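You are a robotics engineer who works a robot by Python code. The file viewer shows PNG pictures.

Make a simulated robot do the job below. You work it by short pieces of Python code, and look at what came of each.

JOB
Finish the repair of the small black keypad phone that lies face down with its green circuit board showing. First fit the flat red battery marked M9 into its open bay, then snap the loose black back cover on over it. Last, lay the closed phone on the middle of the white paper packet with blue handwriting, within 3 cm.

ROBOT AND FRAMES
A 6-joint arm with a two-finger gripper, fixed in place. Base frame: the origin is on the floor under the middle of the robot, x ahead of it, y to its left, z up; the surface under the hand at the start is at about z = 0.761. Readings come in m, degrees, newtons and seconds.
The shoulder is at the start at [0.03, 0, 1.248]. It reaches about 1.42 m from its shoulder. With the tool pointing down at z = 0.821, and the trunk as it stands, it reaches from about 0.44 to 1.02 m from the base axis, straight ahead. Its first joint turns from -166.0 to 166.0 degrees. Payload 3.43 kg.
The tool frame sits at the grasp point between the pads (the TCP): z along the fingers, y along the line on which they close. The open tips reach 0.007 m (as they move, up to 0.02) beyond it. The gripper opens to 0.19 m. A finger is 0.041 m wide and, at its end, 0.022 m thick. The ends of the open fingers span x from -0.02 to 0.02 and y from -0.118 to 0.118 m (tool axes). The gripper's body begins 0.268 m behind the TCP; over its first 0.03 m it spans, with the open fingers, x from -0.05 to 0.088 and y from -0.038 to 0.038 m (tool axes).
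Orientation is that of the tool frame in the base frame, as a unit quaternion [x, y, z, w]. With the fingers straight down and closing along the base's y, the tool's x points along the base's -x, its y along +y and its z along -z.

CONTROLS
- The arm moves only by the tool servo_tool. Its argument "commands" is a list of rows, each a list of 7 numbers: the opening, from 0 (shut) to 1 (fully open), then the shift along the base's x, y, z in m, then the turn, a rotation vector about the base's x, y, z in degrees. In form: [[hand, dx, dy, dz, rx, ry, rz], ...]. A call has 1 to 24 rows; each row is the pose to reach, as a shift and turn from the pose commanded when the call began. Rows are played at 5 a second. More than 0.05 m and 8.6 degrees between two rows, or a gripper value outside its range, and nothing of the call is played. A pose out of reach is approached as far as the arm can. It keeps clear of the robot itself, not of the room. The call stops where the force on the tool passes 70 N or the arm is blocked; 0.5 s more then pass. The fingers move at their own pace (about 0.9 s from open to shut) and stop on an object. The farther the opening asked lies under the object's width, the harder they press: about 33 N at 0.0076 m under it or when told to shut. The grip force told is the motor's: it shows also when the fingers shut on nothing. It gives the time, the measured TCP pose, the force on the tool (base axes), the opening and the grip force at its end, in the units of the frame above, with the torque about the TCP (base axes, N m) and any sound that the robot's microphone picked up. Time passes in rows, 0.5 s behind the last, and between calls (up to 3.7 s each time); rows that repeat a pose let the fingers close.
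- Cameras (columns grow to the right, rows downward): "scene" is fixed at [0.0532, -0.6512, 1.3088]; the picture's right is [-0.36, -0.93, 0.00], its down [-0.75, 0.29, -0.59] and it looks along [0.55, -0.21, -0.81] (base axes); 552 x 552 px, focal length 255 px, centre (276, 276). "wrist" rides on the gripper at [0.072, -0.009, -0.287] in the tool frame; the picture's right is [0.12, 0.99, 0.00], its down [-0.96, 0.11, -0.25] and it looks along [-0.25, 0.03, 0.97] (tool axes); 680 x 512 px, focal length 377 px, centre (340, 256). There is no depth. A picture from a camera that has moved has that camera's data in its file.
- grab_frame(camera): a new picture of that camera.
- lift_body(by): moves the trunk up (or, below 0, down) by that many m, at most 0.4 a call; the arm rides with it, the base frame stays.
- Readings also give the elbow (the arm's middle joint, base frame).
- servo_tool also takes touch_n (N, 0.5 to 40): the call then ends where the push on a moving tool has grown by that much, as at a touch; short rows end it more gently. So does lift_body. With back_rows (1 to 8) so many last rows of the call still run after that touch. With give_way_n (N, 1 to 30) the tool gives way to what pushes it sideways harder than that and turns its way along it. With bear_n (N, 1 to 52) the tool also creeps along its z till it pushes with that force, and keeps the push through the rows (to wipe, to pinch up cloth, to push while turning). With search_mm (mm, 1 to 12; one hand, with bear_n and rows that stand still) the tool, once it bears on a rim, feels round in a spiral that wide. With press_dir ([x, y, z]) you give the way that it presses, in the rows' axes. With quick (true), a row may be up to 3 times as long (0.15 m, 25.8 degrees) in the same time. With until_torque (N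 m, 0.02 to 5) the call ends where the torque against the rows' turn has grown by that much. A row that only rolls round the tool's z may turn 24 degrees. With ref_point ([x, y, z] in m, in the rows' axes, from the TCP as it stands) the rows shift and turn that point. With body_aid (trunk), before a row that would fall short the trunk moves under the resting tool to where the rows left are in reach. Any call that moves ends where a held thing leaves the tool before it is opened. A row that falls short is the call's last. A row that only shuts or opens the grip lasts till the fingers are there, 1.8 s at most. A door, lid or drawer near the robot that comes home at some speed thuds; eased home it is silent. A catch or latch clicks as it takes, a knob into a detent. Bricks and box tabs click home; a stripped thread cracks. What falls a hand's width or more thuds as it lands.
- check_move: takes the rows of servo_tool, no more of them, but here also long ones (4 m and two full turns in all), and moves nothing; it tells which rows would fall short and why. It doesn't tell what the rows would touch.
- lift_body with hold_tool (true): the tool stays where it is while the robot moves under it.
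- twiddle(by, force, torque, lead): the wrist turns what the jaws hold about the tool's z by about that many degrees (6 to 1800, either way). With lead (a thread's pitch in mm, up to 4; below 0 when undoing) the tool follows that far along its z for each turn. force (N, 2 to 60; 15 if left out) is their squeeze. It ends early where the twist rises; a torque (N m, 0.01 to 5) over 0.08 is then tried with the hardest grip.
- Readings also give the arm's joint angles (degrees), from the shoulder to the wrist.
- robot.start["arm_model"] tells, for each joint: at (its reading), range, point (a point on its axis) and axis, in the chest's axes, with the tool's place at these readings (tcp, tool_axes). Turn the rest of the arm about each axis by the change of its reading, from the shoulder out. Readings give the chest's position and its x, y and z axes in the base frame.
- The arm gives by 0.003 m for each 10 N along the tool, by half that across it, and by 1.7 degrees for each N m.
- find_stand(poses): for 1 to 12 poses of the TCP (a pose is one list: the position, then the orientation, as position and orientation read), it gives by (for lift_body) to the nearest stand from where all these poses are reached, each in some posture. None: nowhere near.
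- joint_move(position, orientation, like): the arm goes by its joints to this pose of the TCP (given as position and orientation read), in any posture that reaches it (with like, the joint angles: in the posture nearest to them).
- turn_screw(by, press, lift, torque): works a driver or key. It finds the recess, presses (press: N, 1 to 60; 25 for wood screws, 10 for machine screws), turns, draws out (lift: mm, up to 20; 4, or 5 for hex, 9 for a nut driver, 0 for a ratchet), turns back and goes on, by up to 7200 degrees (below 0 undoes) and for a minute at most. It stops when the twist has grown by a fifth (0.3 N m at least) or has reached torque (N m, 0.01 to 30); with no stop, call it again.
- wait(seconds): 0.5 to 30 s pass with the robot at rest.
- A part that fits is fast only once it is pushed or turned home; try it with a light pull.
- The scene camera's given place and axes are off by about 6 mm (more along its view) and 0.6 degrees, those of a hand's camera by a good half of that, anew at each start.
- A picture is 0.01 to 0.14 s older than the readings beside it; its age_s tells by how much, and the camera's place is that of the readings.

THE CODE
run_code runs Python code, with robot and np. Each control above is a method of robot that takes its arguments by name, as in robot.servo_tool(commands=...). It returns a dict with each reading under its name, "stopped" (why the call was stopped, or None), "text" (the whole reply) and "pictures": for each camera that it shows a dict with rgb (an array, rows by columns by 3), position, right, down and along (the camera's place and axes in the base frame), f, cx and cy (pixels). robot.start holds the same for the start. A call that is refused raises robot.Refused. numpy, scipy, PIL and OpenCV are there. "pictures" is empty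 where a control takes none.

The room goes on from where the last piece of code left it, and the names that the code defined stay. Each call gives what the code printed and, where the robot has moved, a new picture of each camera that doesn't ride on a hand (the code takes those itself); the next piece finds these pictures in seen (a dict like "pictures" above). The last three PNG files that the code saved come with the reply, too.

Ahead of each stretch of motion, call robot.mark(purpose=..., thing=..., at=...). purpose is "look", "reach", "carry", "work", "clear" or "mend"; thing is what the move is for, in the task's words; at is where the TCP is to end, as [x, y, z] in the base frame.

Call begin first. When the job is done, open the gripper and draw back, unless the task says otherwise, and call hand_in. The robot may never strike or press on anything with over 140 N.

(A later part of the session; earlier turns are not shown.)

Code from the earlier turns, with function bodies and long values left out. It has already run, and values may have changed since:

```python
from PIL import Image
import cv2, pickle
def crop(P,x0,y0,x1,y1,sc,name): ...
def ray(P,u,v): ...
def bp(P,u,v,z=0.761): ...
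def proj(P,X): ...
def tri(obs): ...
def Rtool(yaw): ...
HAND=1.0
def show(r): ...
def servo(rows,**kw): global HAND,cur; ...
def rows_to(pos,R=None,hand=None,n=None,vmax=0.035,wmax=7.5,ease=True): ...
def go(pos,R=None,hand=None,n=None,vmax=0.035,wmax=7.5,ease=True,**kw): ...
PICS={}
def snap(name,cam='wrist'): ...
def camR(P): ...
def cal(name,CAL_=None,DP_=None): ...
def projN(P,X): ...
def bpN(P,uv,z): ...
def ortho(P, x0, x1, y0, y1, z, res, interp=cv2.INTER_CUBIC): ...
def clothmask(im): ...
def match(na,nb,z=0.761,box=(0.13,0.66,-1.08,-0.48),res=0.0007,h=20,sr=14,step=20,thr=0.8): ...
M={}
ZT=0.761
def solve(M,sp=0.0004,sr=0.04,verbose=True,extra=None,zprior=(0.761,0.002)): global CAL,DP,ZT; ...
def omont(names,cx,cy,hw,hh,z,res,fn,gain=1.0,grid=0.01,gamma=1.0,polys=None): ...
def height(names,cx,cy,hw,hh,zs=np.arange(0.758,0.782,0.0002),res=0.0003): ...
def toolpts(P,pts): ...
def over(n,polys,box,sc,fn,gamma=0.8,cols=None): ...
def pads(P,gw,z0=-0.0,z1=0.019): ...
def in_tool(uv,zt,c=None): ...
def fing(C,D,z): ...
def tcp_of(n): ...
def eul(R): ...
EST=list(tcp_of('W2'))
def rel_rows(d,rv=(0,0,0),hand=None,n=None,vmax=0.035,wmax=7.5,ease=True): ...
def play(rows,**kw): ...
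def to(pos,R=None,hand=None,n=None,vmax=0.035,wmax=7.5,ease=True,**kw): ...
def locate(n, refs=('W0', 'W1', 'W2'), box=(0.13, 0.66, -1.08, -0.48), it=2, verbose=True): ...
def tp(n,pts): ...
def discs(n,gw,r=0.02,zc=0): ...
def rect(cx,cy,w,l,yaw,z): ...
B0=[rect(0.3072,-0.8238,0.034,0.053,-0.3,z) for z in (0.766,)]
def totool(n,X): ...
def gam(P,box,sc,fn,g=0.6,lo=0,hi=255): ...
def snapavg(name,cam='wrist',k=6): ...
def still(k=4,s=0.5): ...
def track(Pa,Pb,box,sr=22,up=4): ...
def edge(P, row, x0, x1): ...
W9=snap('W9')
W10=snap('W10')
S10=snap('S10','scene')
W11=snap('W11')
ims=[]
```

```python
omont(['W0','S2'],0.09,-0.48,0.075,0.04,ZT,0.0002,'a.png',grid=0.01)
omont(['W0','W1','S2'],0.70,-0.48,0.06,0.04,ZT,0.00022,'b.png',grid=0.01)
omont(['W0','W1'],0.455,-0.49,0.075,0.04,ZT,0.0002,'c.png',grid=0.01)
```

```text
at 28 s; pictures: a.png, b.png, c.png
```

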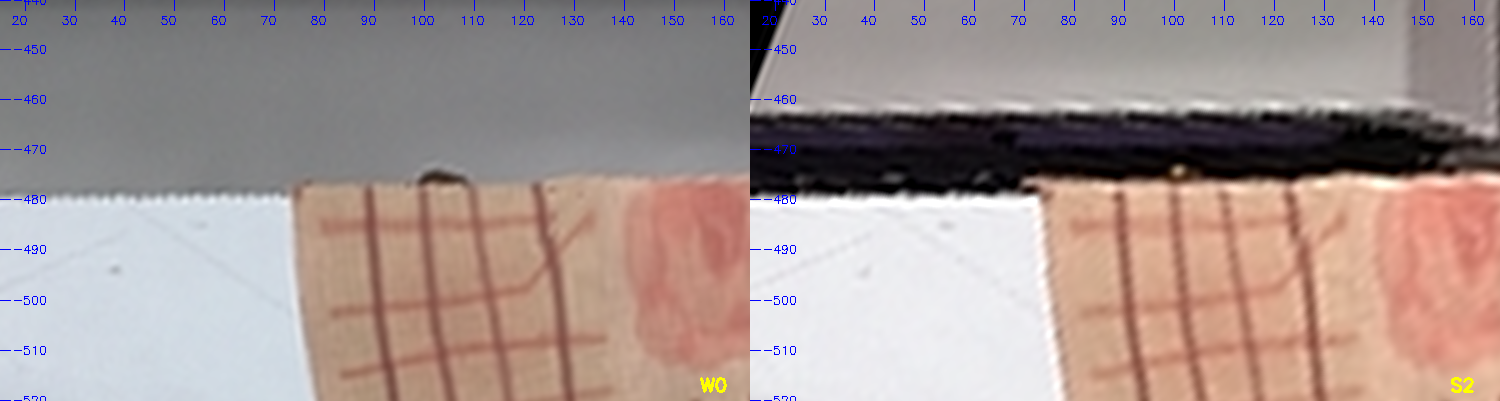

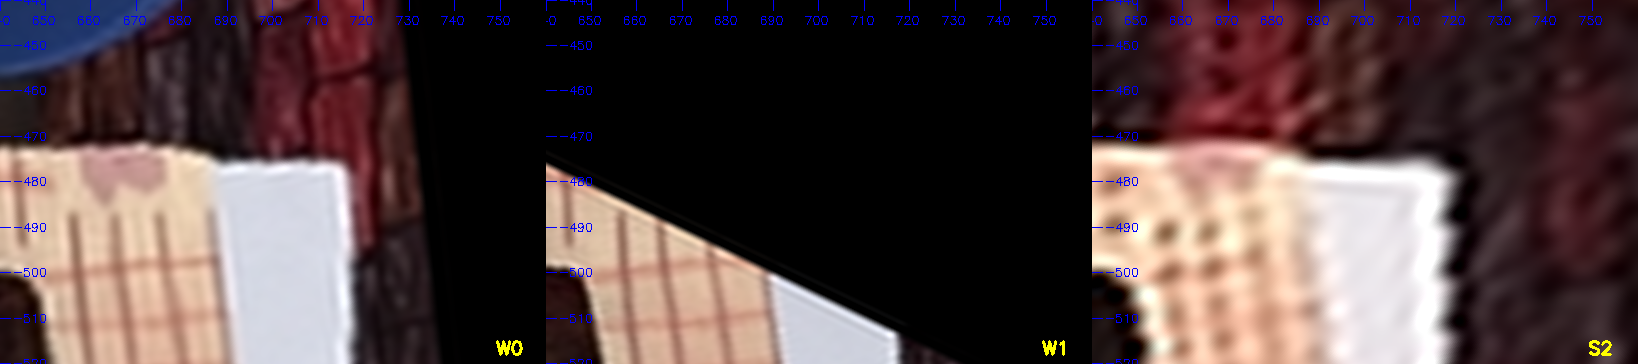

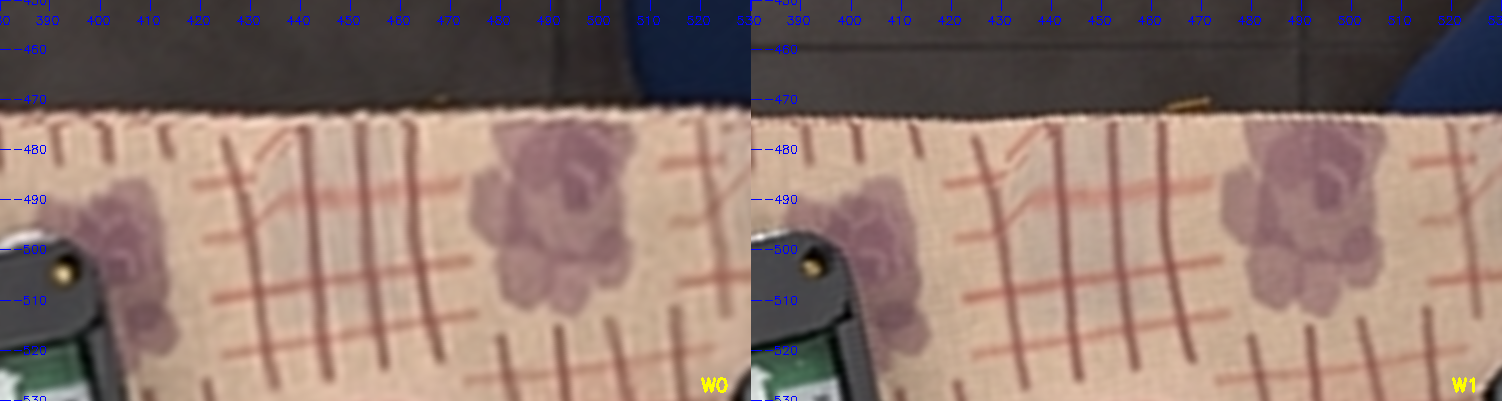

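```python
from scipy.interpolate import CubicSpline
from scipy import ndimage
OBS={'case':[(0.203,-0.573),(0.264,-0.550),(0.273,-0.556),(0.323,-0.688),(0.318,-0.699),(0.258,-0.720),(0.248,-0.712)],
'silver':[(0.125,-0.725),(0.243,-0.703),(0.267,-0.760),(0.255,-0.773),(0.135,-0.796)],
'bottle':[(0.420,-0.747),(0.436,-0.749),(0.44,-0.83),(0.42,-0.91),(0.372,-0.895),(0.386,-0.815),(0.405,-0.775)],
'blue':[(0.457,-0.712),(0.467,-0.705),(0.635,-0.75),(0.60,-0.845),(0.435,-0.80)],
'tablet':[(0.526,-0.525),(0.64,-0.50),(0.68,-0.70),(0.57,-0.735),(0.545,-0.722),(0.562,-0.70)],
'phone':[(0.346,-0.515),(0.353,-0.508),(0.387,-0.501),(0.396,-0.508),(0.418,-0.606),(0.412,-0.615),(0.378,-0.623),(0.368,-0.616)],
'bag':[(0.425,-0.90),(0.55,-0.90),(0.55,-1.1),(0.42,-1.1)]}
GX0,GY1,GR=0.1,-0.40,0.001
def dmap(obs):
    m=np.zeros((700,600),np.uint8)
    for pl in obs.values(): cv2.fillPoly(m,[np.array([[(x-GX0)/GR,(GY1-y)/GR] for x,y in pl]).round().astype(np.int32)],1)
    return ndimage.distance_transform_edt(1-m)*GR
DM=dmap(OBS)
def dist(pts): return ndimage.map_coordinates(DM,[(GY1-pts[:,1])/GR,(pts[:,0]-GX0)/GR],order=1,mode='nearest')
def R2(a): a=np.radians(a); return np.array([[np.cos(a),-np.sin(a)],[np.sin(a),np.cos(a)]])
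def foot_side(c,yaw,gw):   # fingers astride the sides of a thing whose long axis is y at yaw 0
    pts=np.array([[s*(gw/2+0.011),t] for s in(-1,1) for t in np.linspace(-0.019,0.019,5)])
    return c+pts@R2(yaw).T
def spline(W,step):
    W=np.array(W); s=np.r_[0,np.cumsum(np.linalg.norm(np.diff(W[:,:2],axis=0),axis=1))]
    cs=CubicSpline(s,W,bc_type='natural'); return cs(np.linspace(0,s[-1],int(np.ceil(s[-1]/step))+1))
WB=[(0.3053,-0.820,0),(0.336,-0.782,0),(0.370,-0.728,0),(0.412,-0.678,0),(0.458,-0.650,0),(0.479,-0.60,0),(0.472,-0.53,0),(0.467,-0.477,0)]
pb=spline(WB,0.015)
print(np.round([1000*(dist(foot_side(p[:2],p[2],0.03)).min()-0.012) for p in pb]))
def drawmap(polys,circles,fn,n='S2'):
    res=0.0005;x0,x1,y0,y1=0.2,0.62,-1.02,-0.41
    im=ortho(cal(n),x0,x1,y0,y1,ZT+0.005,res).copy()
    px=lambda p:np.stack([(np.asarray(p)[:,0]-x0)/res,(y1-np.asarray(p)[:,1])/res],-1).round().astype(np.int32)
    for pl in OBS.values(): cv2.polylines(im,[px(pl)],True,(255,0,0),1)
    for pl in polys: cv2.polylines(im,[px(pl)],True,(0,160,0),1)
    for c in circles:
        for q in px(c): cv2.circle(im,(int(q[0]),int(q[1])),int(0.012/res),(0,0,255),1)
    Image.fromarray(im).save(fn)
drawmap([rect(p[0],p[1],0.034,0.053,p[2],0)[:,:2] for p in pb[::3]],[foot_side(p[:2],p[2],0.03)[[0,4,5,9]] for p in pb[::3]],'a.png')
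omont(['W9','W10'],0.307,-0.827,0.03,0.04,0.766,0.00011,'b.png',gamma=0.6,polys=[B0[0]])
```

```text
[25. 24. 23. 16. 14. 12. 11.  9.  9.  9. 17. 20. 13. 10. 10. 14. 14. 15.
 18. 22. 18. 15. 14. 13. 15. 17. 19. 23. 32.]
at 28 s; pictures: a.png, b.png
```

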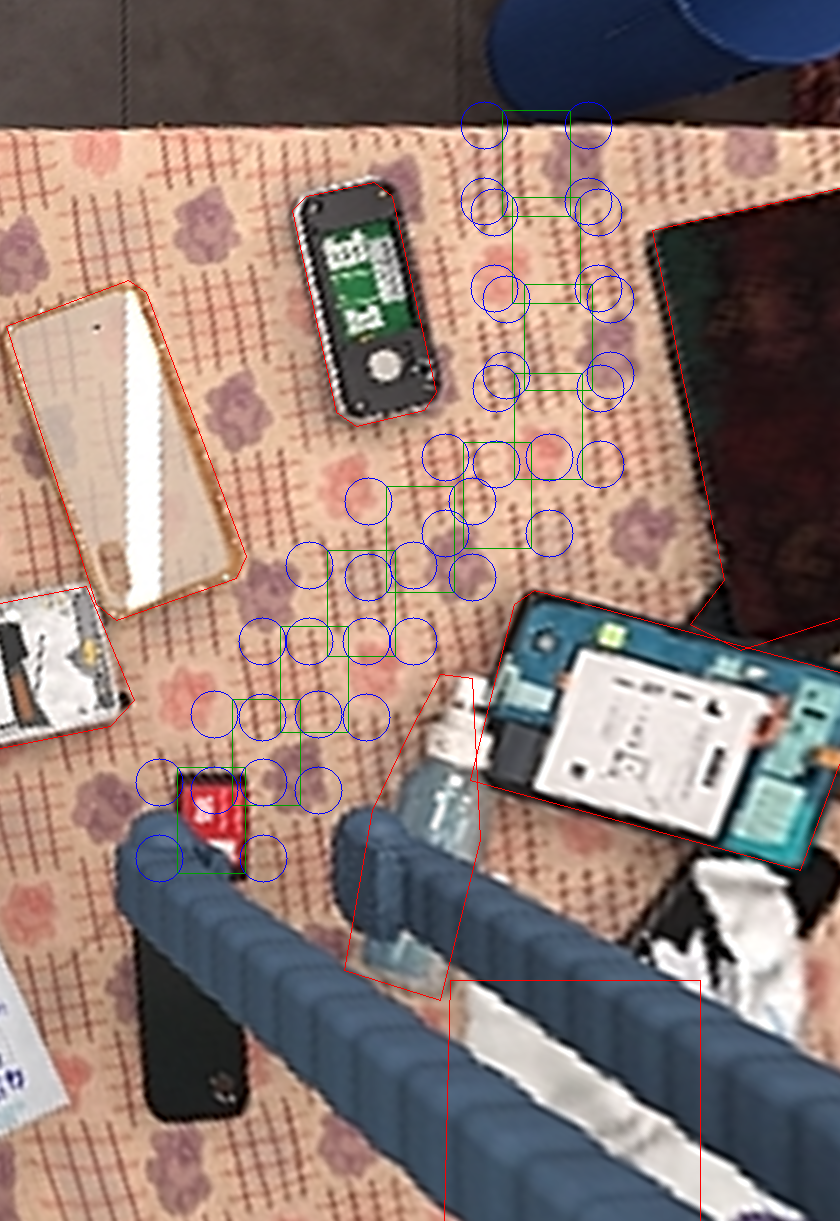

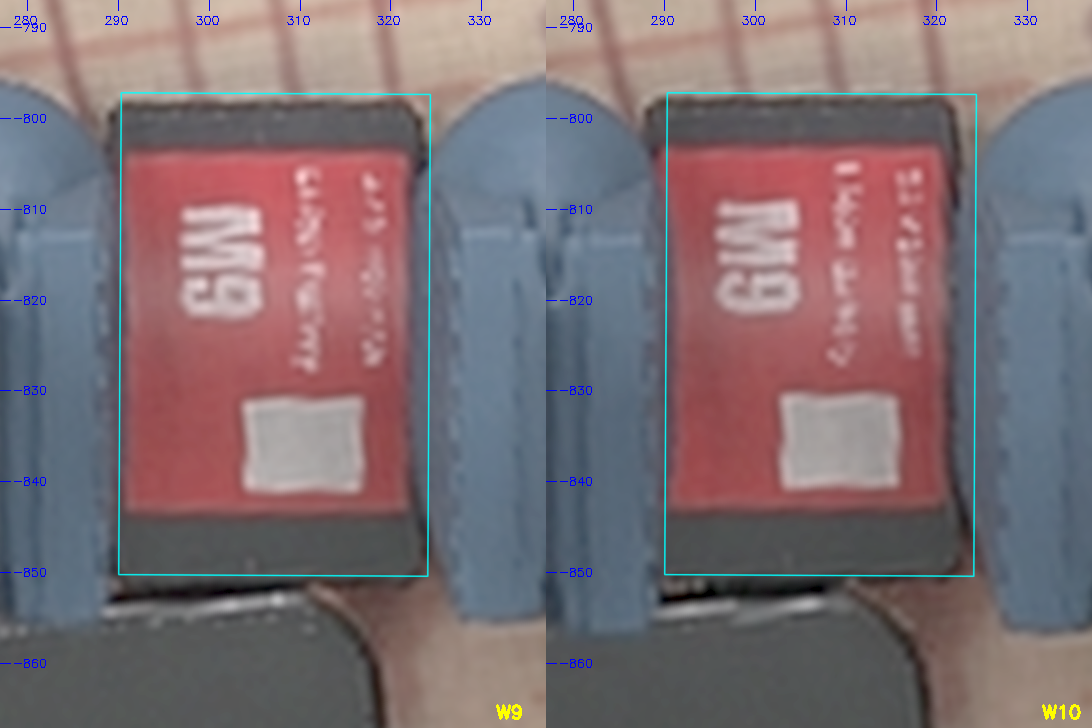

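```python
robot.mark(purpose='mend',thing='flat red battery marked M9',at=[0.3055,-0.822,0.7795])
EST[0]=np.array([0.3065,-0.824,0.7848])
d=np.array([0.3055,-0.822,0.7785])-EST[0]
h1,h2=0.0338/0.19,0.0300/0.19
r=play([[h1,*(d*0.3),0,0,0],[h1,*(d*0.7),0,0,0],[h1,*d,0,0,0],[h1,*d,0,0,0],[h2,*d,0,0,0],[h2,*d,0,0,0]])
W12=snap('W12')
WB=[(0.3055,-0.822,0),(0.334,-0.783,0),(0.368,-0.728,0),(0.412,-0.678,0),(0.456,-0.650,0),(0.478,-0.60,0),(0.472,-0.53,0),(0.467,-0.477,0)]
pb=spline(WB,0.012)
print(len(pb),np.round([1000*(dist(foot_side(p[:2],p[2],0.03)).min()-0.012) for p in pb]))
def slide(path,z,yaw0,hand=None,**kw):
    rows=[]
    for p in path:
        rv=(Rtool(yaw0+p[2])*EST[1].inv()).as_rotvec(degrees=True)
        rows.append([HAND if hand is None else hand,p[0]-EST[0][0],p[1]-EST[0][1],z-EST[0][2],*rv])
    return play(rows,**kw)
robot.mark(purpose='carry',thing='flat red battery marked M9',at=[0.467,-0.477,0.7795])
r=slide(np.vstack([pb[0]*0.6+pb[1]*0.4,pb[1:9]]),0.7785,-90.05)
W13=snap('W13');locate('W13')
print(track(W12,W13,(322,230,352,275),sr=6))
crop(W13,170,110,510,370,4,'a.png')
```

```text
{'time': 29.4, 'position': [0.306, -0.8232, 0.7816], 'force': [0.5, 0.6, 5.6], 'ft_torque': [-0.01, 0.09, -0.04], 'grip_width': 0.0295, 'grip_force': 1.6, 'stopped': None} rot [ -0.08  -0.08 -90.16]
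    ['mean force: [0.14, 0.37, 4.98]', 'joint angles: [71.4, 63.1, 0.0, 71.2, -0.2, 45.7, 18.8]', "joints allow a turn about the tool's z of: [150.0, -190.0]"]
    EST [ 0.3055 -0.822   0.7785] [ -0.0991  -0.0326 -90.0307]
36 [27. 25. 24. 21. 17. 15. 14. 13. 12. 11. 10. 10. 13. 20. 19. 14. 11.  9.
 12. 13. 12. 13. 15. 19. 21. 19. 16. 15. 14. 13. 15. 17. 18. 20. 25. 32.]
{'time': 31.6, 'position': [0.3571, -0.7455, 0.7823], 'force': [-2.0, -1.6, 4.3], 'ft_torque': [0.03, 0.13, 0.03], 'grip_width': 0.0299, 'grip_force': 1.6, 'stopped': None} rot [ -0.16  -0.32 -90.  ]
    ['joint angles: [66.2, 58.6, 0.0, 82.9, -0.5, 38.3, 24.3]', "joints allow a turn about the tool's z of: [150.0, -190.0]"]
    EST [ 0.3578 -0.7445  0.7785] [  0.     0.   -90.05]
W13 n 246 tcp [ 0.3566 -0.745   0.7808] [ -0.3893  -0.299  -90.0708] res 0.04872308831851999
(np.float64(0.0), np.float64(0.0), 0.92)
at 32 s; pictures: scene, a.png
```

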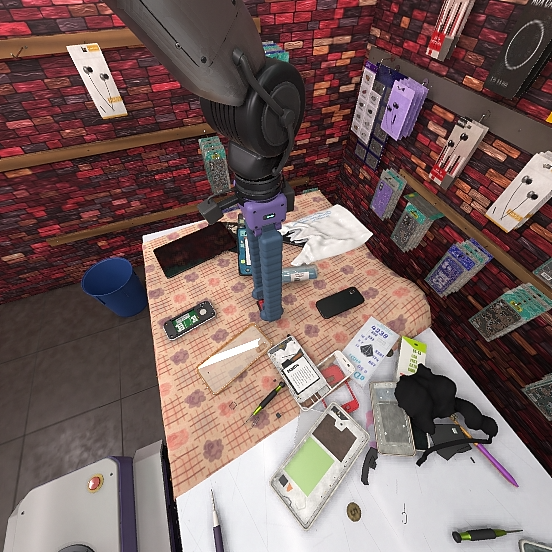

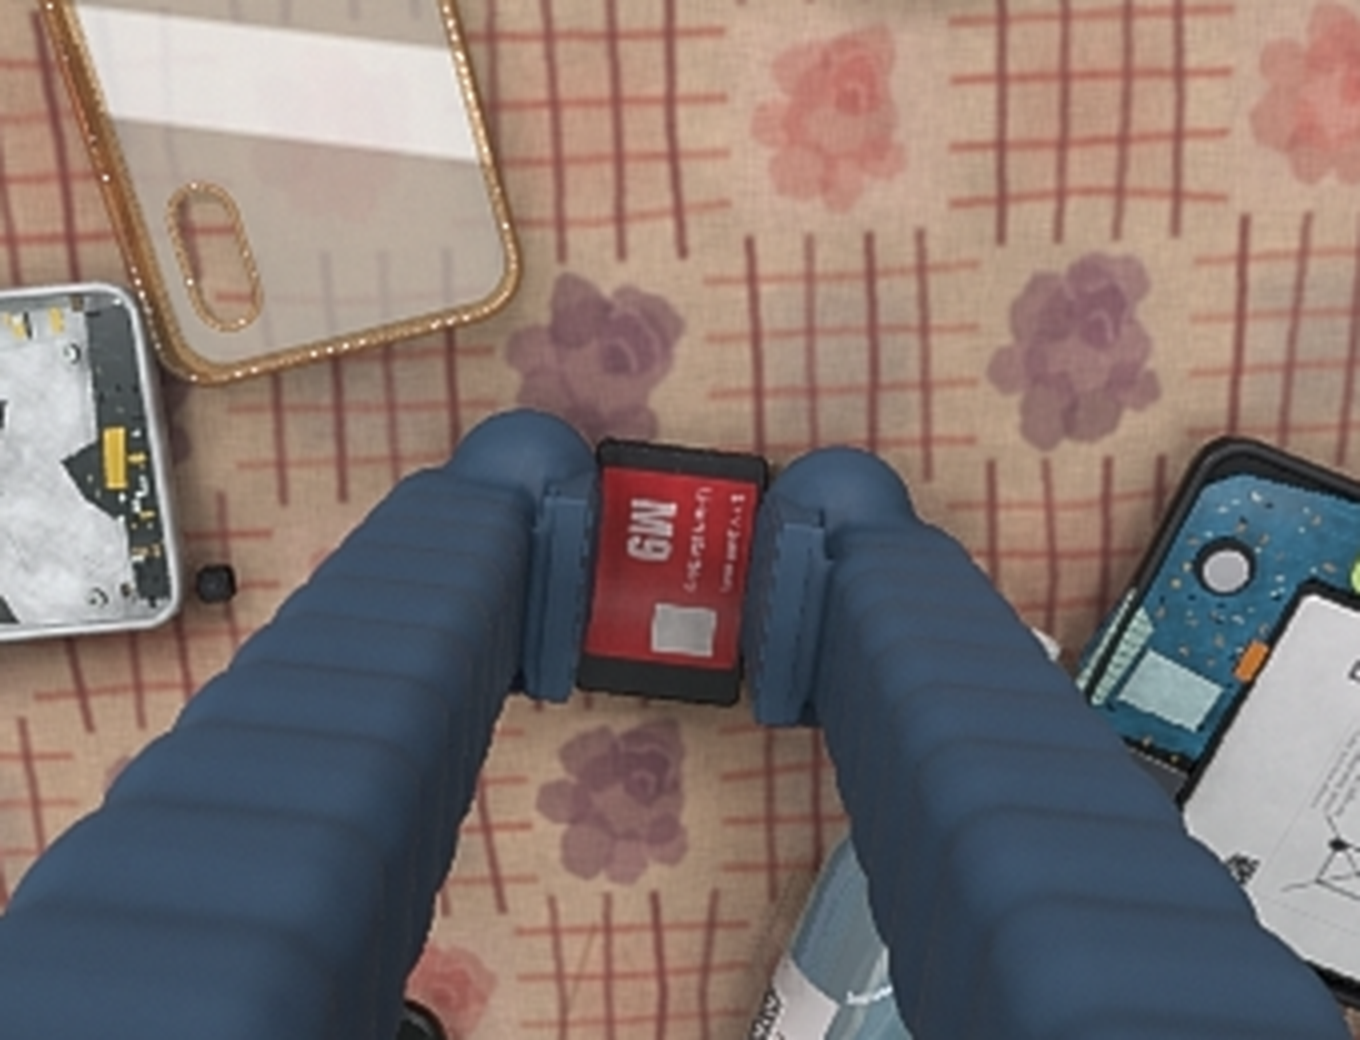

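```python
r=slide(pb[9:31],0.7787,-90.05)
W14=snap('W14');locate('W14')
print(track(W12,W14,(322,230,352,275),sr=6))
crop(W14,120,90,500,380,4,'a.png')
```

```text
{'time': 36.4, 'position': [0.4711, -0.5371, 0.7809], 'force': [-0.2, -1.3, 6.3], 'ft_torque': [-0.02, 0.11, 0.02], 'grip_width': 0.0296, 'grip_force': 1.0, 'stopped': None} rot [  0.    -0.32 -90.  ]
    ['joint angles: [50.4, 51.3, 0.0, 104.0, -0.6, 24.5, 40.2]', "joints allow a turn about the tool's z of: [130.0, -210.0]"]
    EST [ 0.4728 -0.5353  0.7787] [  0.     0.   -90.05]
W14 n 151 tcp [ 0.4711 -0.5351  0.7811] [ -0.3189  -0.5446 -90.1842] res 0.059436564803566114
(np.float64(0.0), np.float64(0.0), 0.93)
at 36 s; pictures: scene, a.png
```

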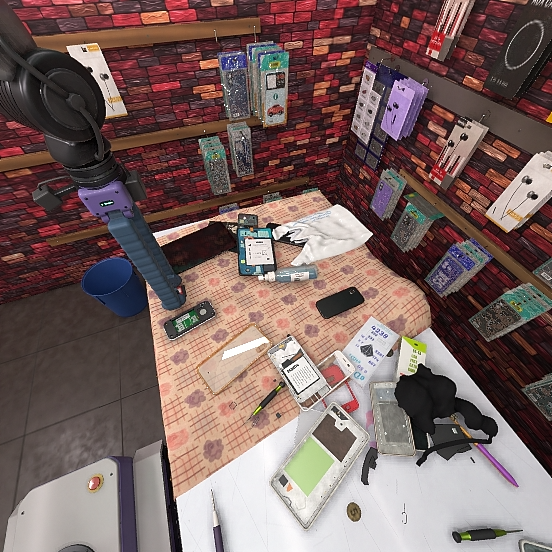

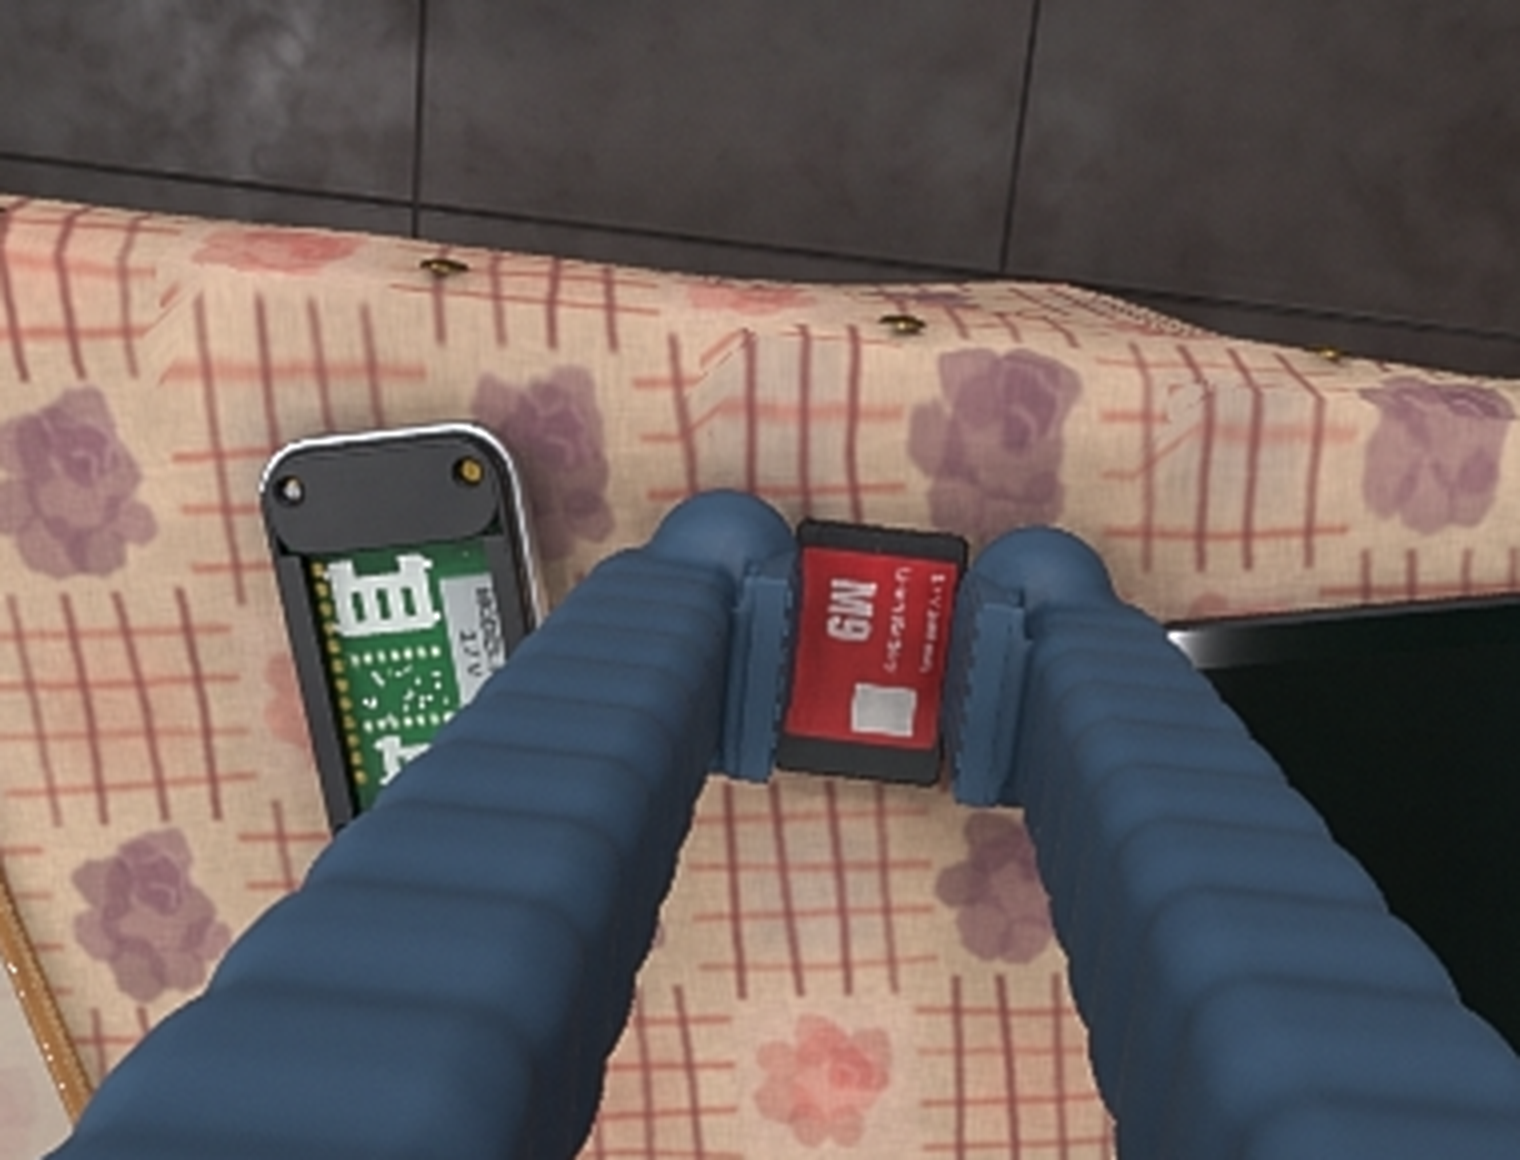

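```python
for pr in [('W0','W3'),('W2','W3'),('W1','W3'),('W0','W13'),('W1','W13'),('W2','W13'),('W0','W14'),('W1','W14'),('W13','W14'),('S2','W14'),('S2','W13')]:
    M[pr]=match(*pr,z=ZT,thr=0.8,sr=4,step=26)
solve(M,sp=0.0007,sr=0.1,extra=fing,zprior=(0.761,0.001))
for n in ('W3','W13','W14'): p,R=tcp_of(n); print(n,p,eul(R),PICS[n]['tcp'])
omont(['W14','W0','W1'],0.46,-0.51,0.045,0.06,ZT,0.00016,'a.png',grid=0.01)
omont(['W14'],0.47,-0.535,0.03,0.04,ZT+0.005,0.0001,'b.png',gamma=0.6)
omont(['W14','W0','W1'],0.383,-0.562,0.04,0.068,ZT+0.012,0.00014,'c.png',gamma=0.6)
```

```text
wrist [0.2548 0.3773 2.2056] [0.044  0.2844 0.038 ] sd [0.3124 0.5289 1.0928] [0.0447 0.0534 0.1056]
scene [-1.8123 -8.1004  1.8083] [-0.2763 -0.0054  0.3272] z 0.7610164903074493 0.0009047051089989323
W0 [ 1.1558 -0.3097 -0.3133] [ 0.1061 -0.0165 -0.0466]
W1 [-0.1075 -0.4998 -0.1325] [0.1221 0.0355 0.0289]
W13 [-1.2711 -0.3527  0.1689] [-0.061   0.1182  0.0187]
W14 [-0.192   0.2827  0.5098] [-0.108   0.0755  0.0073]
W2 [0.3972 1.5907 0.5941] [-0.0347 -0.0048 -0.0425]
W3 [-0.0873 -0.6975 -0.8798] [ 0.1243 -0.046   0.0341]
('W0', 'W1') 272 [ 0.0108 -0.0156] [0.043  0.0632]
('W0', 'W2') 203 [0.011  0.0052] [0.094  0.0725]
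('W1', 'W2') 83 [ 0.0219 -0.0319] [0.0709 0.0609]
('S0', 'W0') 412 [0.0205 0.0098] [0.1083 0.0973]
('S2', 'W1') 256 [ 0.0251 -0.0052] [0.165  0.1025]
('S2', 'W2') 180 [0.0778 0.0031] [0.2108 0.124 ]
('W0', 'W3') 101 [ 0.0324 -0.0152] [0.0989 0.096 ]
('W2', 'W3') 112 [-0.0112 -0.0021] [0.0407 0.0886]
('W1', 'W3') 38 [ 0.013  -0.0336] [0.0382 0.0848]
('W0', 'W13') 100 [0.005  0.0093] [0.0326 0.0348]
('W1', 'W13') 63 [0.0013 0.0411] [0.068  0.0701]
('W2', 'W13') 70 [ 0.0222 -0.0075] [0.058  0.0758]
('W0', 'W14') 66 [0.063  0.0101] [0.1151 0.0687]
('W1', 'W14') 43 [0.0408 0.05  ] [0.1241 0.1701]
('W13', 'W14') 34 [0.0504 0.0105] [0.0789 0.0262]
('S2', 'W14') 66 [0.0842 0.0009] [0.1691 0.1363]
('S2', 'W13') 90 [0.0414 0.0003] [0.0907 0.108 ]
W3 [ 0.3096 -0.8226  0.7799] [  0.1802  -0.0873 -90.0561] [ 0.3081 -0.8223  0.7802]
W13 [ 0.3575 -0.7448  0.781 ] [ -0.2651  -0.3108 -90.0904] [ 0.3571 -0.7455  0.7823]
W14 [ 0.4723 -0.5354  0.7812] [ -0.1187  -0.4465 -90.1797] [ 0.4711 -0.5371  0.7809]
at 36 s; pictures: a.png, b.png, c.png
```

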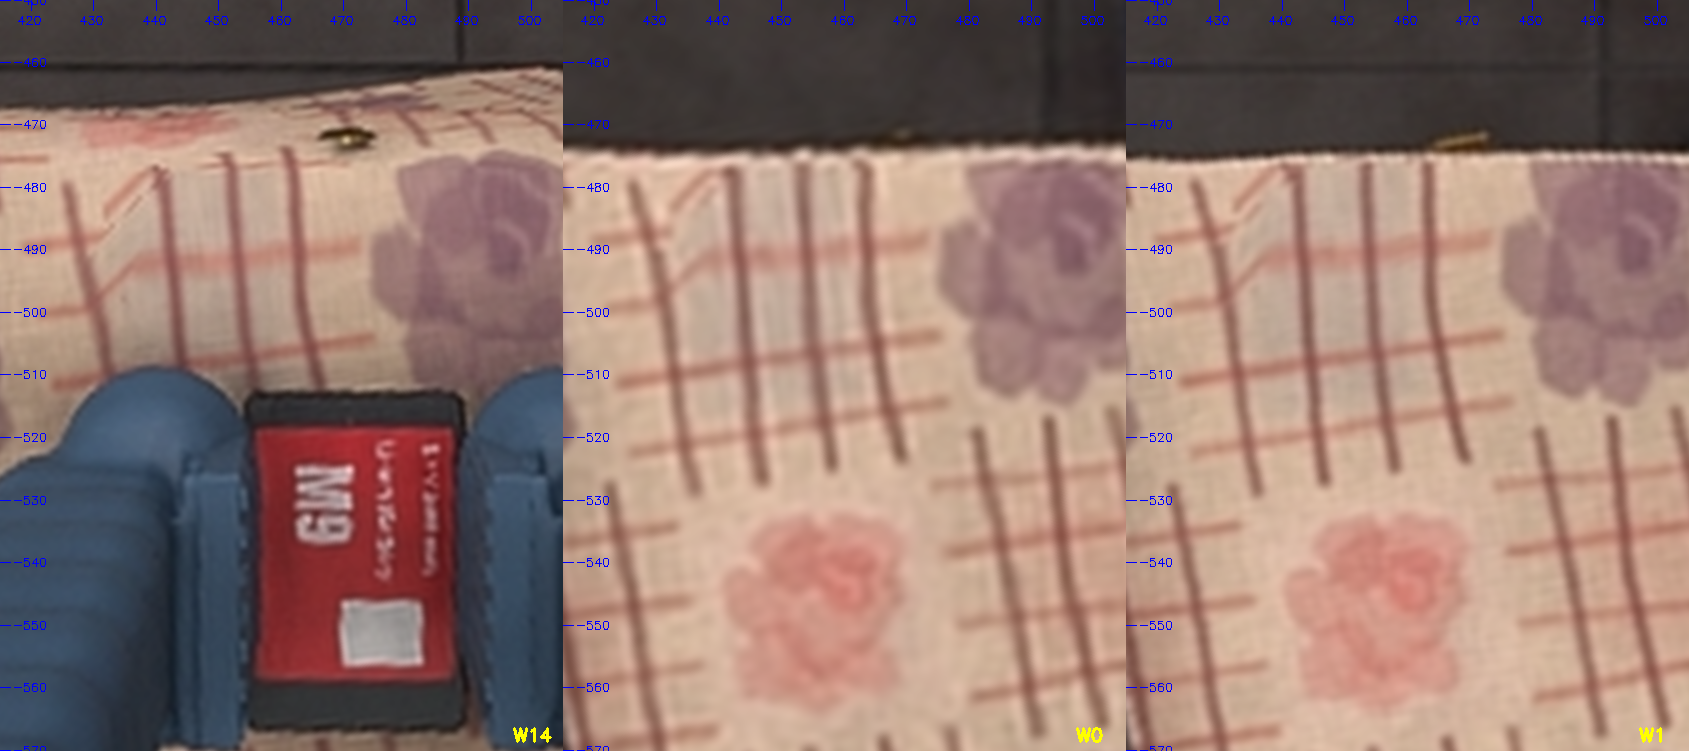

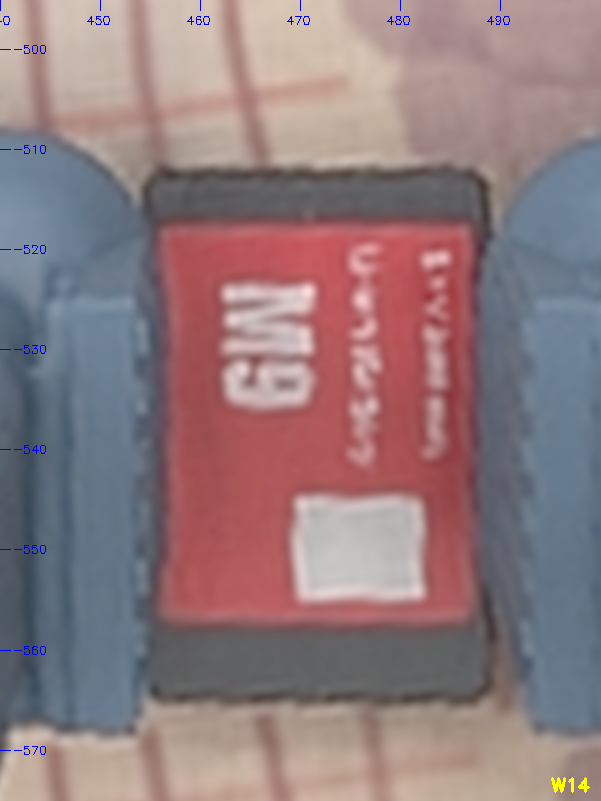

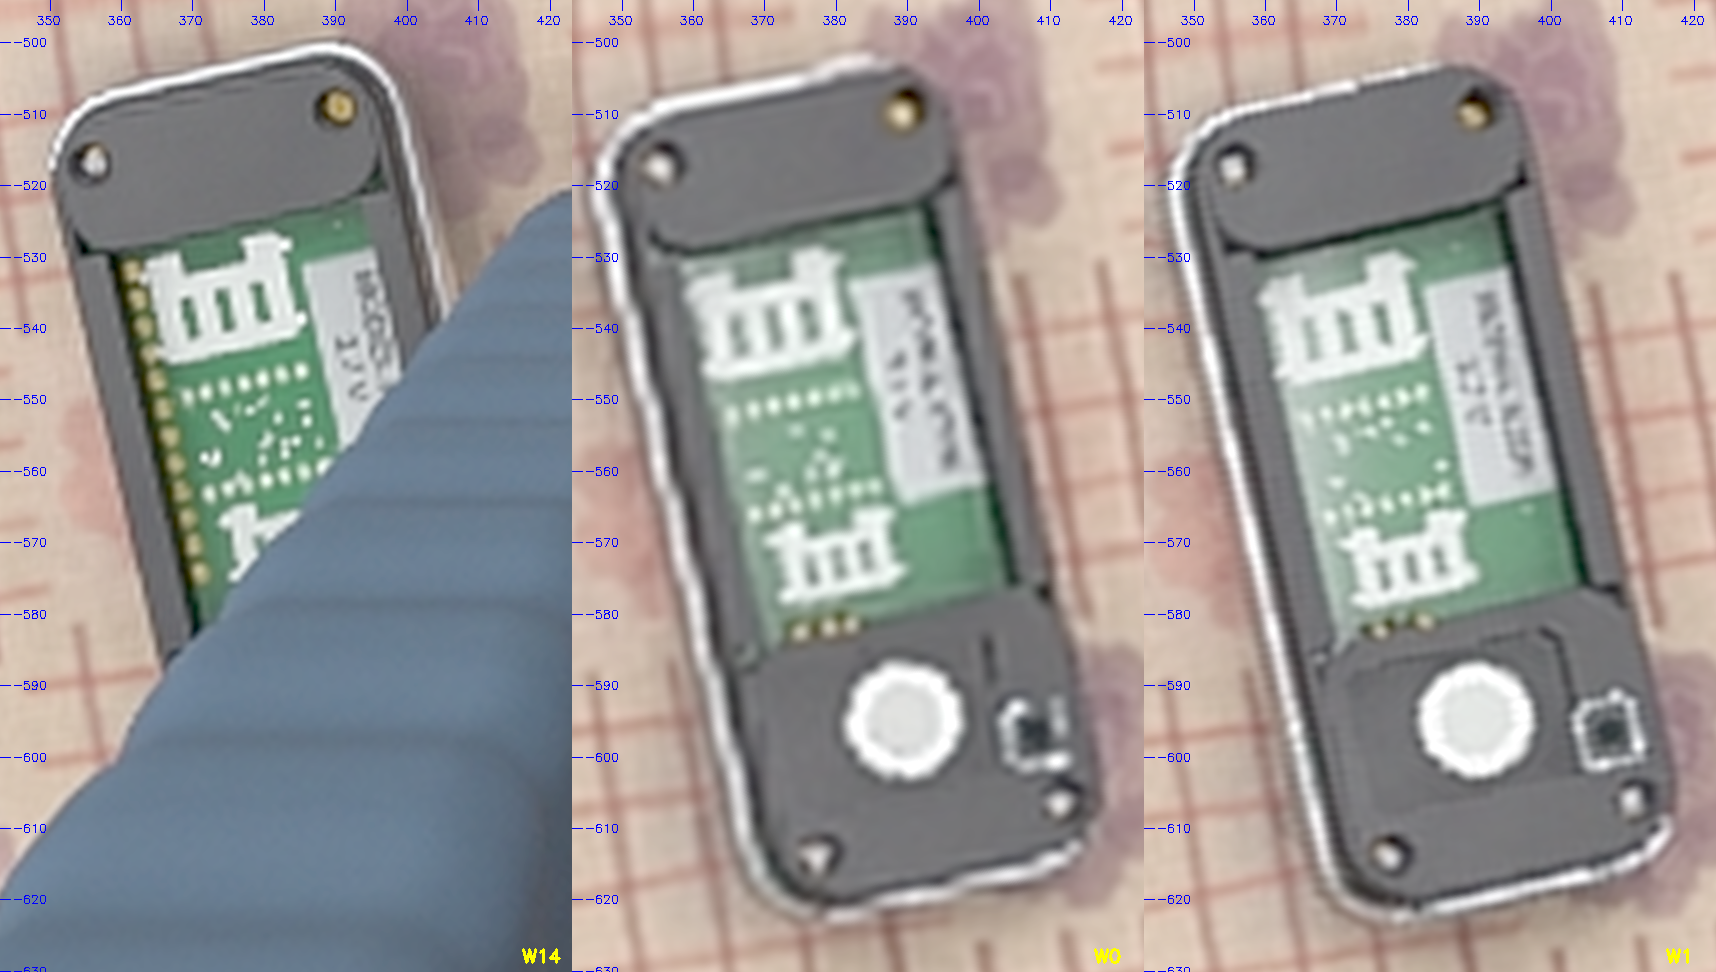

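```python
def yedge(n,x0,x1,z=0.760):
    res=0.0002; im=ortho(cal(n),x0,x1,-0.50,-0.46,z,res)[...,2].astype(float).mean(1)
    g=np.gradient(ndimage.gaussian_filter1d(im,3)); k=g.argmax(); return -0.46-(k+0.5)*res
for n,a,b in [('W0',0.0,0.03),('W0',0.04,0.07),('S2',0.0,0.03),('S2',0.04,0.07),('W0',0.695,0.712),('S2',0.695,0.712),('W14',0.695,0.712)]:
    print(n,a,yedge(n,a,b))
crop(W14,0,0,680,512,2,'a.png')
```

```text
W0 0.0 -0.4797
W0 0.04 -0.47950000000000004
S2 0.0 -0.4793
S2 0.04 -0.4793
W0 0.695 -0.47750000000000004
S2 0.695 -0.4777
W14 0.695 -0.4771
at 36 s; pictures: a.png
```

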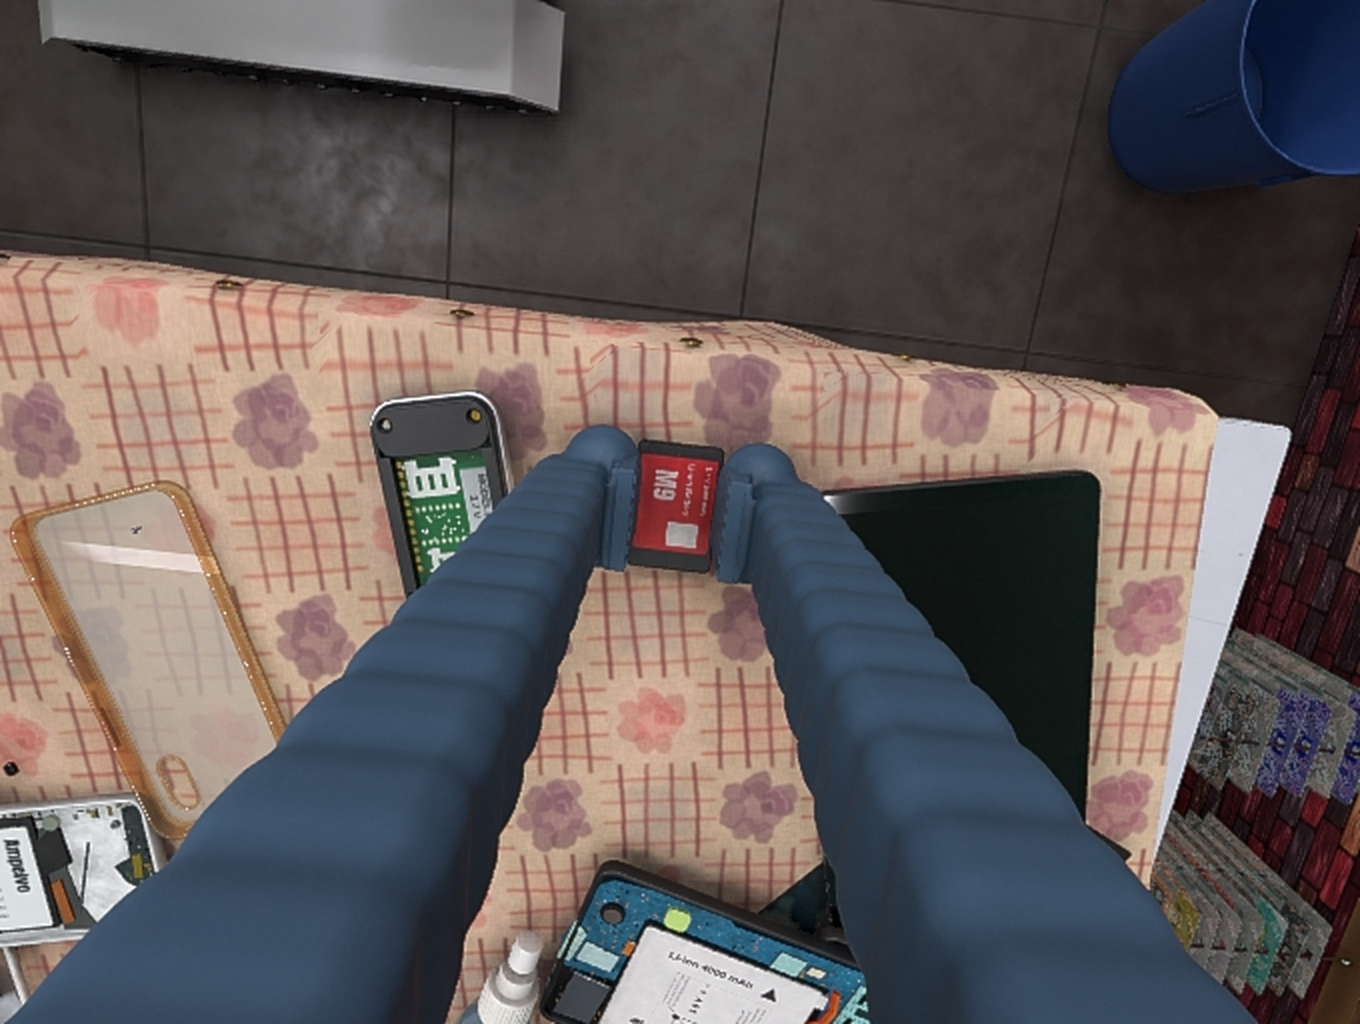

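```python
EST[0]=np.array([0.4728,-0.5353,0.7787])
r=play(rel_rows([-0.003,0.0555,0.0008],n=8))
W15=snap('W15');S15=snap('S15','scene');locate('W15',refs=('W0','W1','W14'))
print(track(W12,W15,(322,230,352,275),sr=6))
omont(['W15'],0.47,-0.48,0.06,0.05,ZT+0.005,0.0001,'b.png',gamma=0.7)
```

```text
{'time': 38.2, 'position': [0.4691, -0.4833, 0.7827], 'force': [-0.1, -6.4, 8.4], 'ft_torque': [-0.2, 0.2, 0.17], 'grip_width': 0.0296, 'grip_force': 0.6, 'stopped': None} rot [ -0.24  -0.4  -89.92]
    ['joint angles: [47.5, 49.1, 0.0, 110.6, -1.1, 20.1, 43.5]', "joints allow a turn about the tool's z of: [130.0, -210.0]"]
    EST [ 0.4698 -0.4798  0.7795] [  0.     0.   -90.05]
W15 n 221 tcp [ 0.4701 -0.4825  0.7829] [ -0.1785  -0.5908 -89.8716] res 0.04233529296533131
(np.float64(-6.0), np.float64(-5.0), 0.4)
at 38 s; pictures: scene, b.png
```

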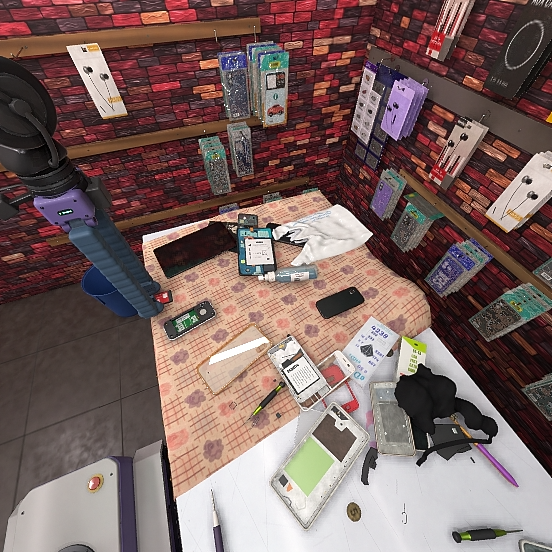

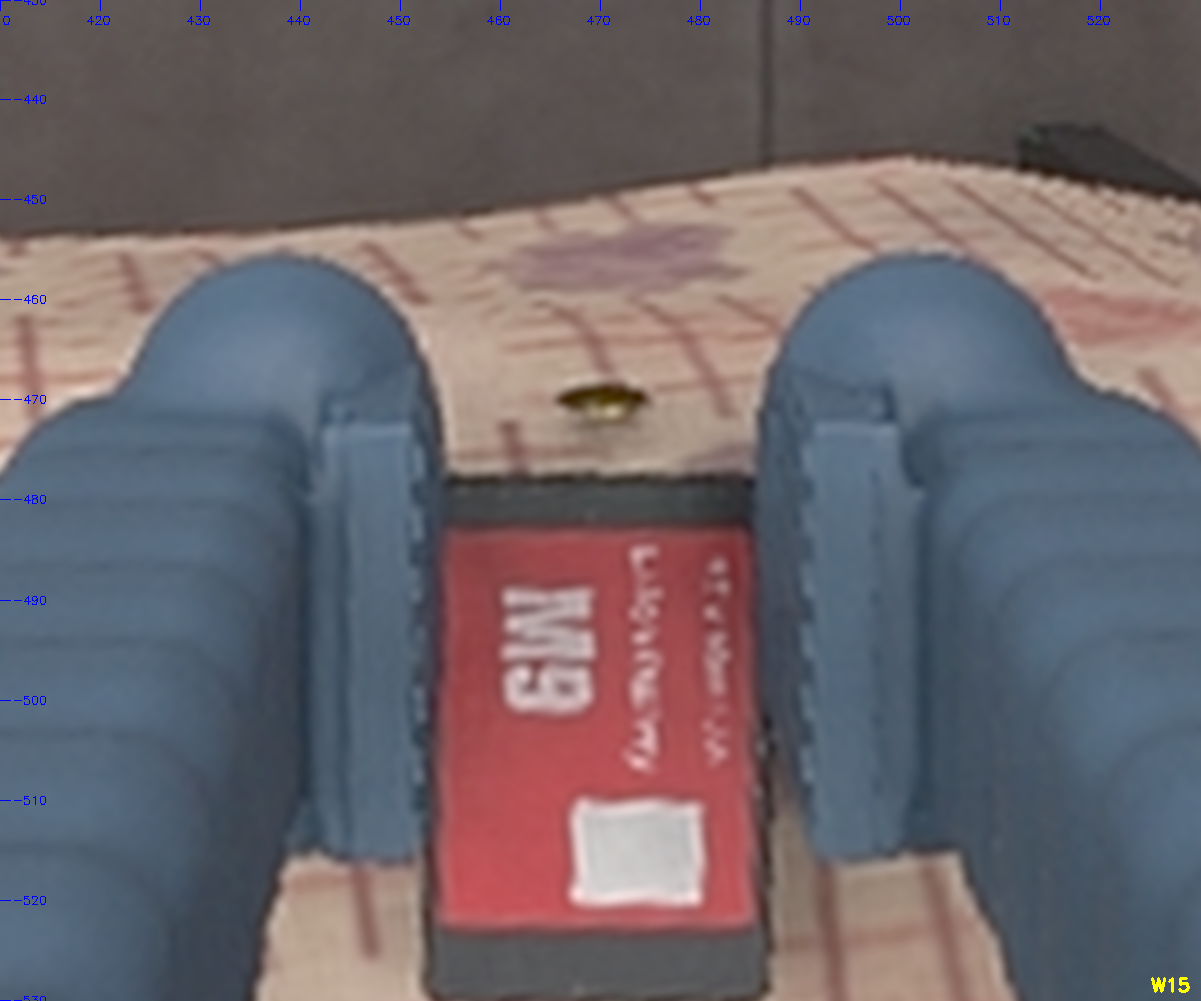

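```python
still(2)
def hmap(na,nb,xs,ys,hw=0.007,zs=np.arange(0.754,0.770,0.00025),res=0.0004):
    x0,x1,y0,y1=xs[0]-hw-0.003,xs[-1]+hw+0.003,ys[0]-hw-0.003,ys[-1]+hw+0.003
    k=int(2*hw/res)|1; best=None; S=[]
    for z in zs:
        a,b=[cv2.GaussianBlur(ortho(cal(n),x0,x1,y0,y1,z,res)[...,1].astype(np.float32),(0,0),1.5) for n in (na,nb)]
        bl=lambda m:cv2.blur(m,(k,k)); ma,mb=bl(a),bl(b)
        S.append((bl(a*b)-ma*mb)/np.sqrt(np.maximum((bl(a*a)-ma*ma)*(bl(b*b)-mb*mb),1e-3)))
    S=np.array(S); print('x    ',' '.join('%5d'%round(x*1000) for x in xs))
    for y in ys[::-1]:
        row=[]
        for x in xs:
            s=S[:,int((y1-y)/res),int((x-x0)/res)]
            row.append('%5.1f'%((zs[s.argmax()]-0.761)*1000) if s.max()>0.85 and s.max()-s.min()>0.1 else '    .')
        print('%5d'%round(y*1000),' '.join(row))
xs=np.arange(0.30,0.56,0.012); ys=np.arange(-0.53,-0.475,0.008)
hmap('W0','W14',xs,ys); hmap('W1','W15',xs,ys)
omont(['W15'],0.47,-0.50,0.06,0.05,ZT+0.005,0.0001,'b.png',gamma=0.7)
crop(S15,135,275,195,325,18,'a.png')
```

```text
F [-1.265 -6.925  8.43 ] T [-0.125  0.26   0.2  ] [0.005 0.01  0.   ] gw 0.0296 0.2 [0.4691, -0.4831, 0.7825]
x       300   312   324   336   348   360   372   384   396   408   420   432   444   456   468   480   492   504   516   528   540   552
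 -482     .     .     .     .     .     .   1.2   1.5   1.0     .   1.0     .     .   1.7   2.0   1.5   0.2   0.7   1.2   1.0   1.2   1.2
 -490   0.7   1.0   1.2   0.7   1.0   1.2   1.2   1.2   1.5   1.5   1.7   2.0   1.7   1.7   1.7   1.5   1.2   0.7   1.2   1.0   1.2   1.2
 -498   0.7   1.0   1.2   0.2   0.5     .     .     .     .   1.2     .   1.7   1.2   1.0   1.2   1.0     .   1.0   1.2   1.0   1.0   1.2
 -506   0.5   0.5   0.5  -0.0     .   7.7   7.0   8.2     .   0.7   1.5     .     .     .     .     .     .     .     .   1.0   0.5   0.7
 -514  -0.0  -0.0  -0.3  -0.0     .     .     .     .     .   0.7     .     .     .     .     .     .     .     .     .     .  -0.0   0.7
 -522  -0.0  -0.0  -0.3  -0.0     .     .   8.5   7.7     .  -1.0     .     .     .     .     .     .     .     .     .     .     .   2.5
 -530  -0.0  -0.3  -0.3  -0.0     .   7.2   7.5   7.2     .     .     .     .     .     .     .     .     .     .     .     .     .     .
x       300   312   324   336   348   360   372   384   396   408   420   432   444   456   468   480   492   504   516   528   540   552
 -482   0.5     .     .     .     .     .     .   1.2     .     .     .     .     .     .     .     .     .     .     .     .     .     .
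 -490   0.7   1.0   1.2   0.7   1.0   1.2   1.2   1.2   1.2     .     .     .     .     .     .     .     .     .     .     .     .     .
 -498   0.5   1.0   1.2   0.5   0.5     .     .     .     .     .     .     .     .     .     .     .     .     .     .     .     .     .
 -506   0.5   0.5   0.2  -0.0     .   7.7   8.2     .     .     .     .     .     .     .     .     .     .     .     .     .     .     .
 -514  -0.0  -0.3  -0.0  -0.0     .     .     .     .     .     .     .     .     .     .     .     .     .     .     .     .     .     .
 -522  -0.3  -0.3  -0.0  -0.3     .     .     .     .     .     .     .     .     .     .     .     .     .     .     .     .     .     .
 -530  -0.3  -0.0  -0.3  -0.3     .     .     .     .     .     .     .     .  -0.0     .     .     .     .     .     .     .     .     .
at 39 s; pictures: scene, b.png, a.png
```

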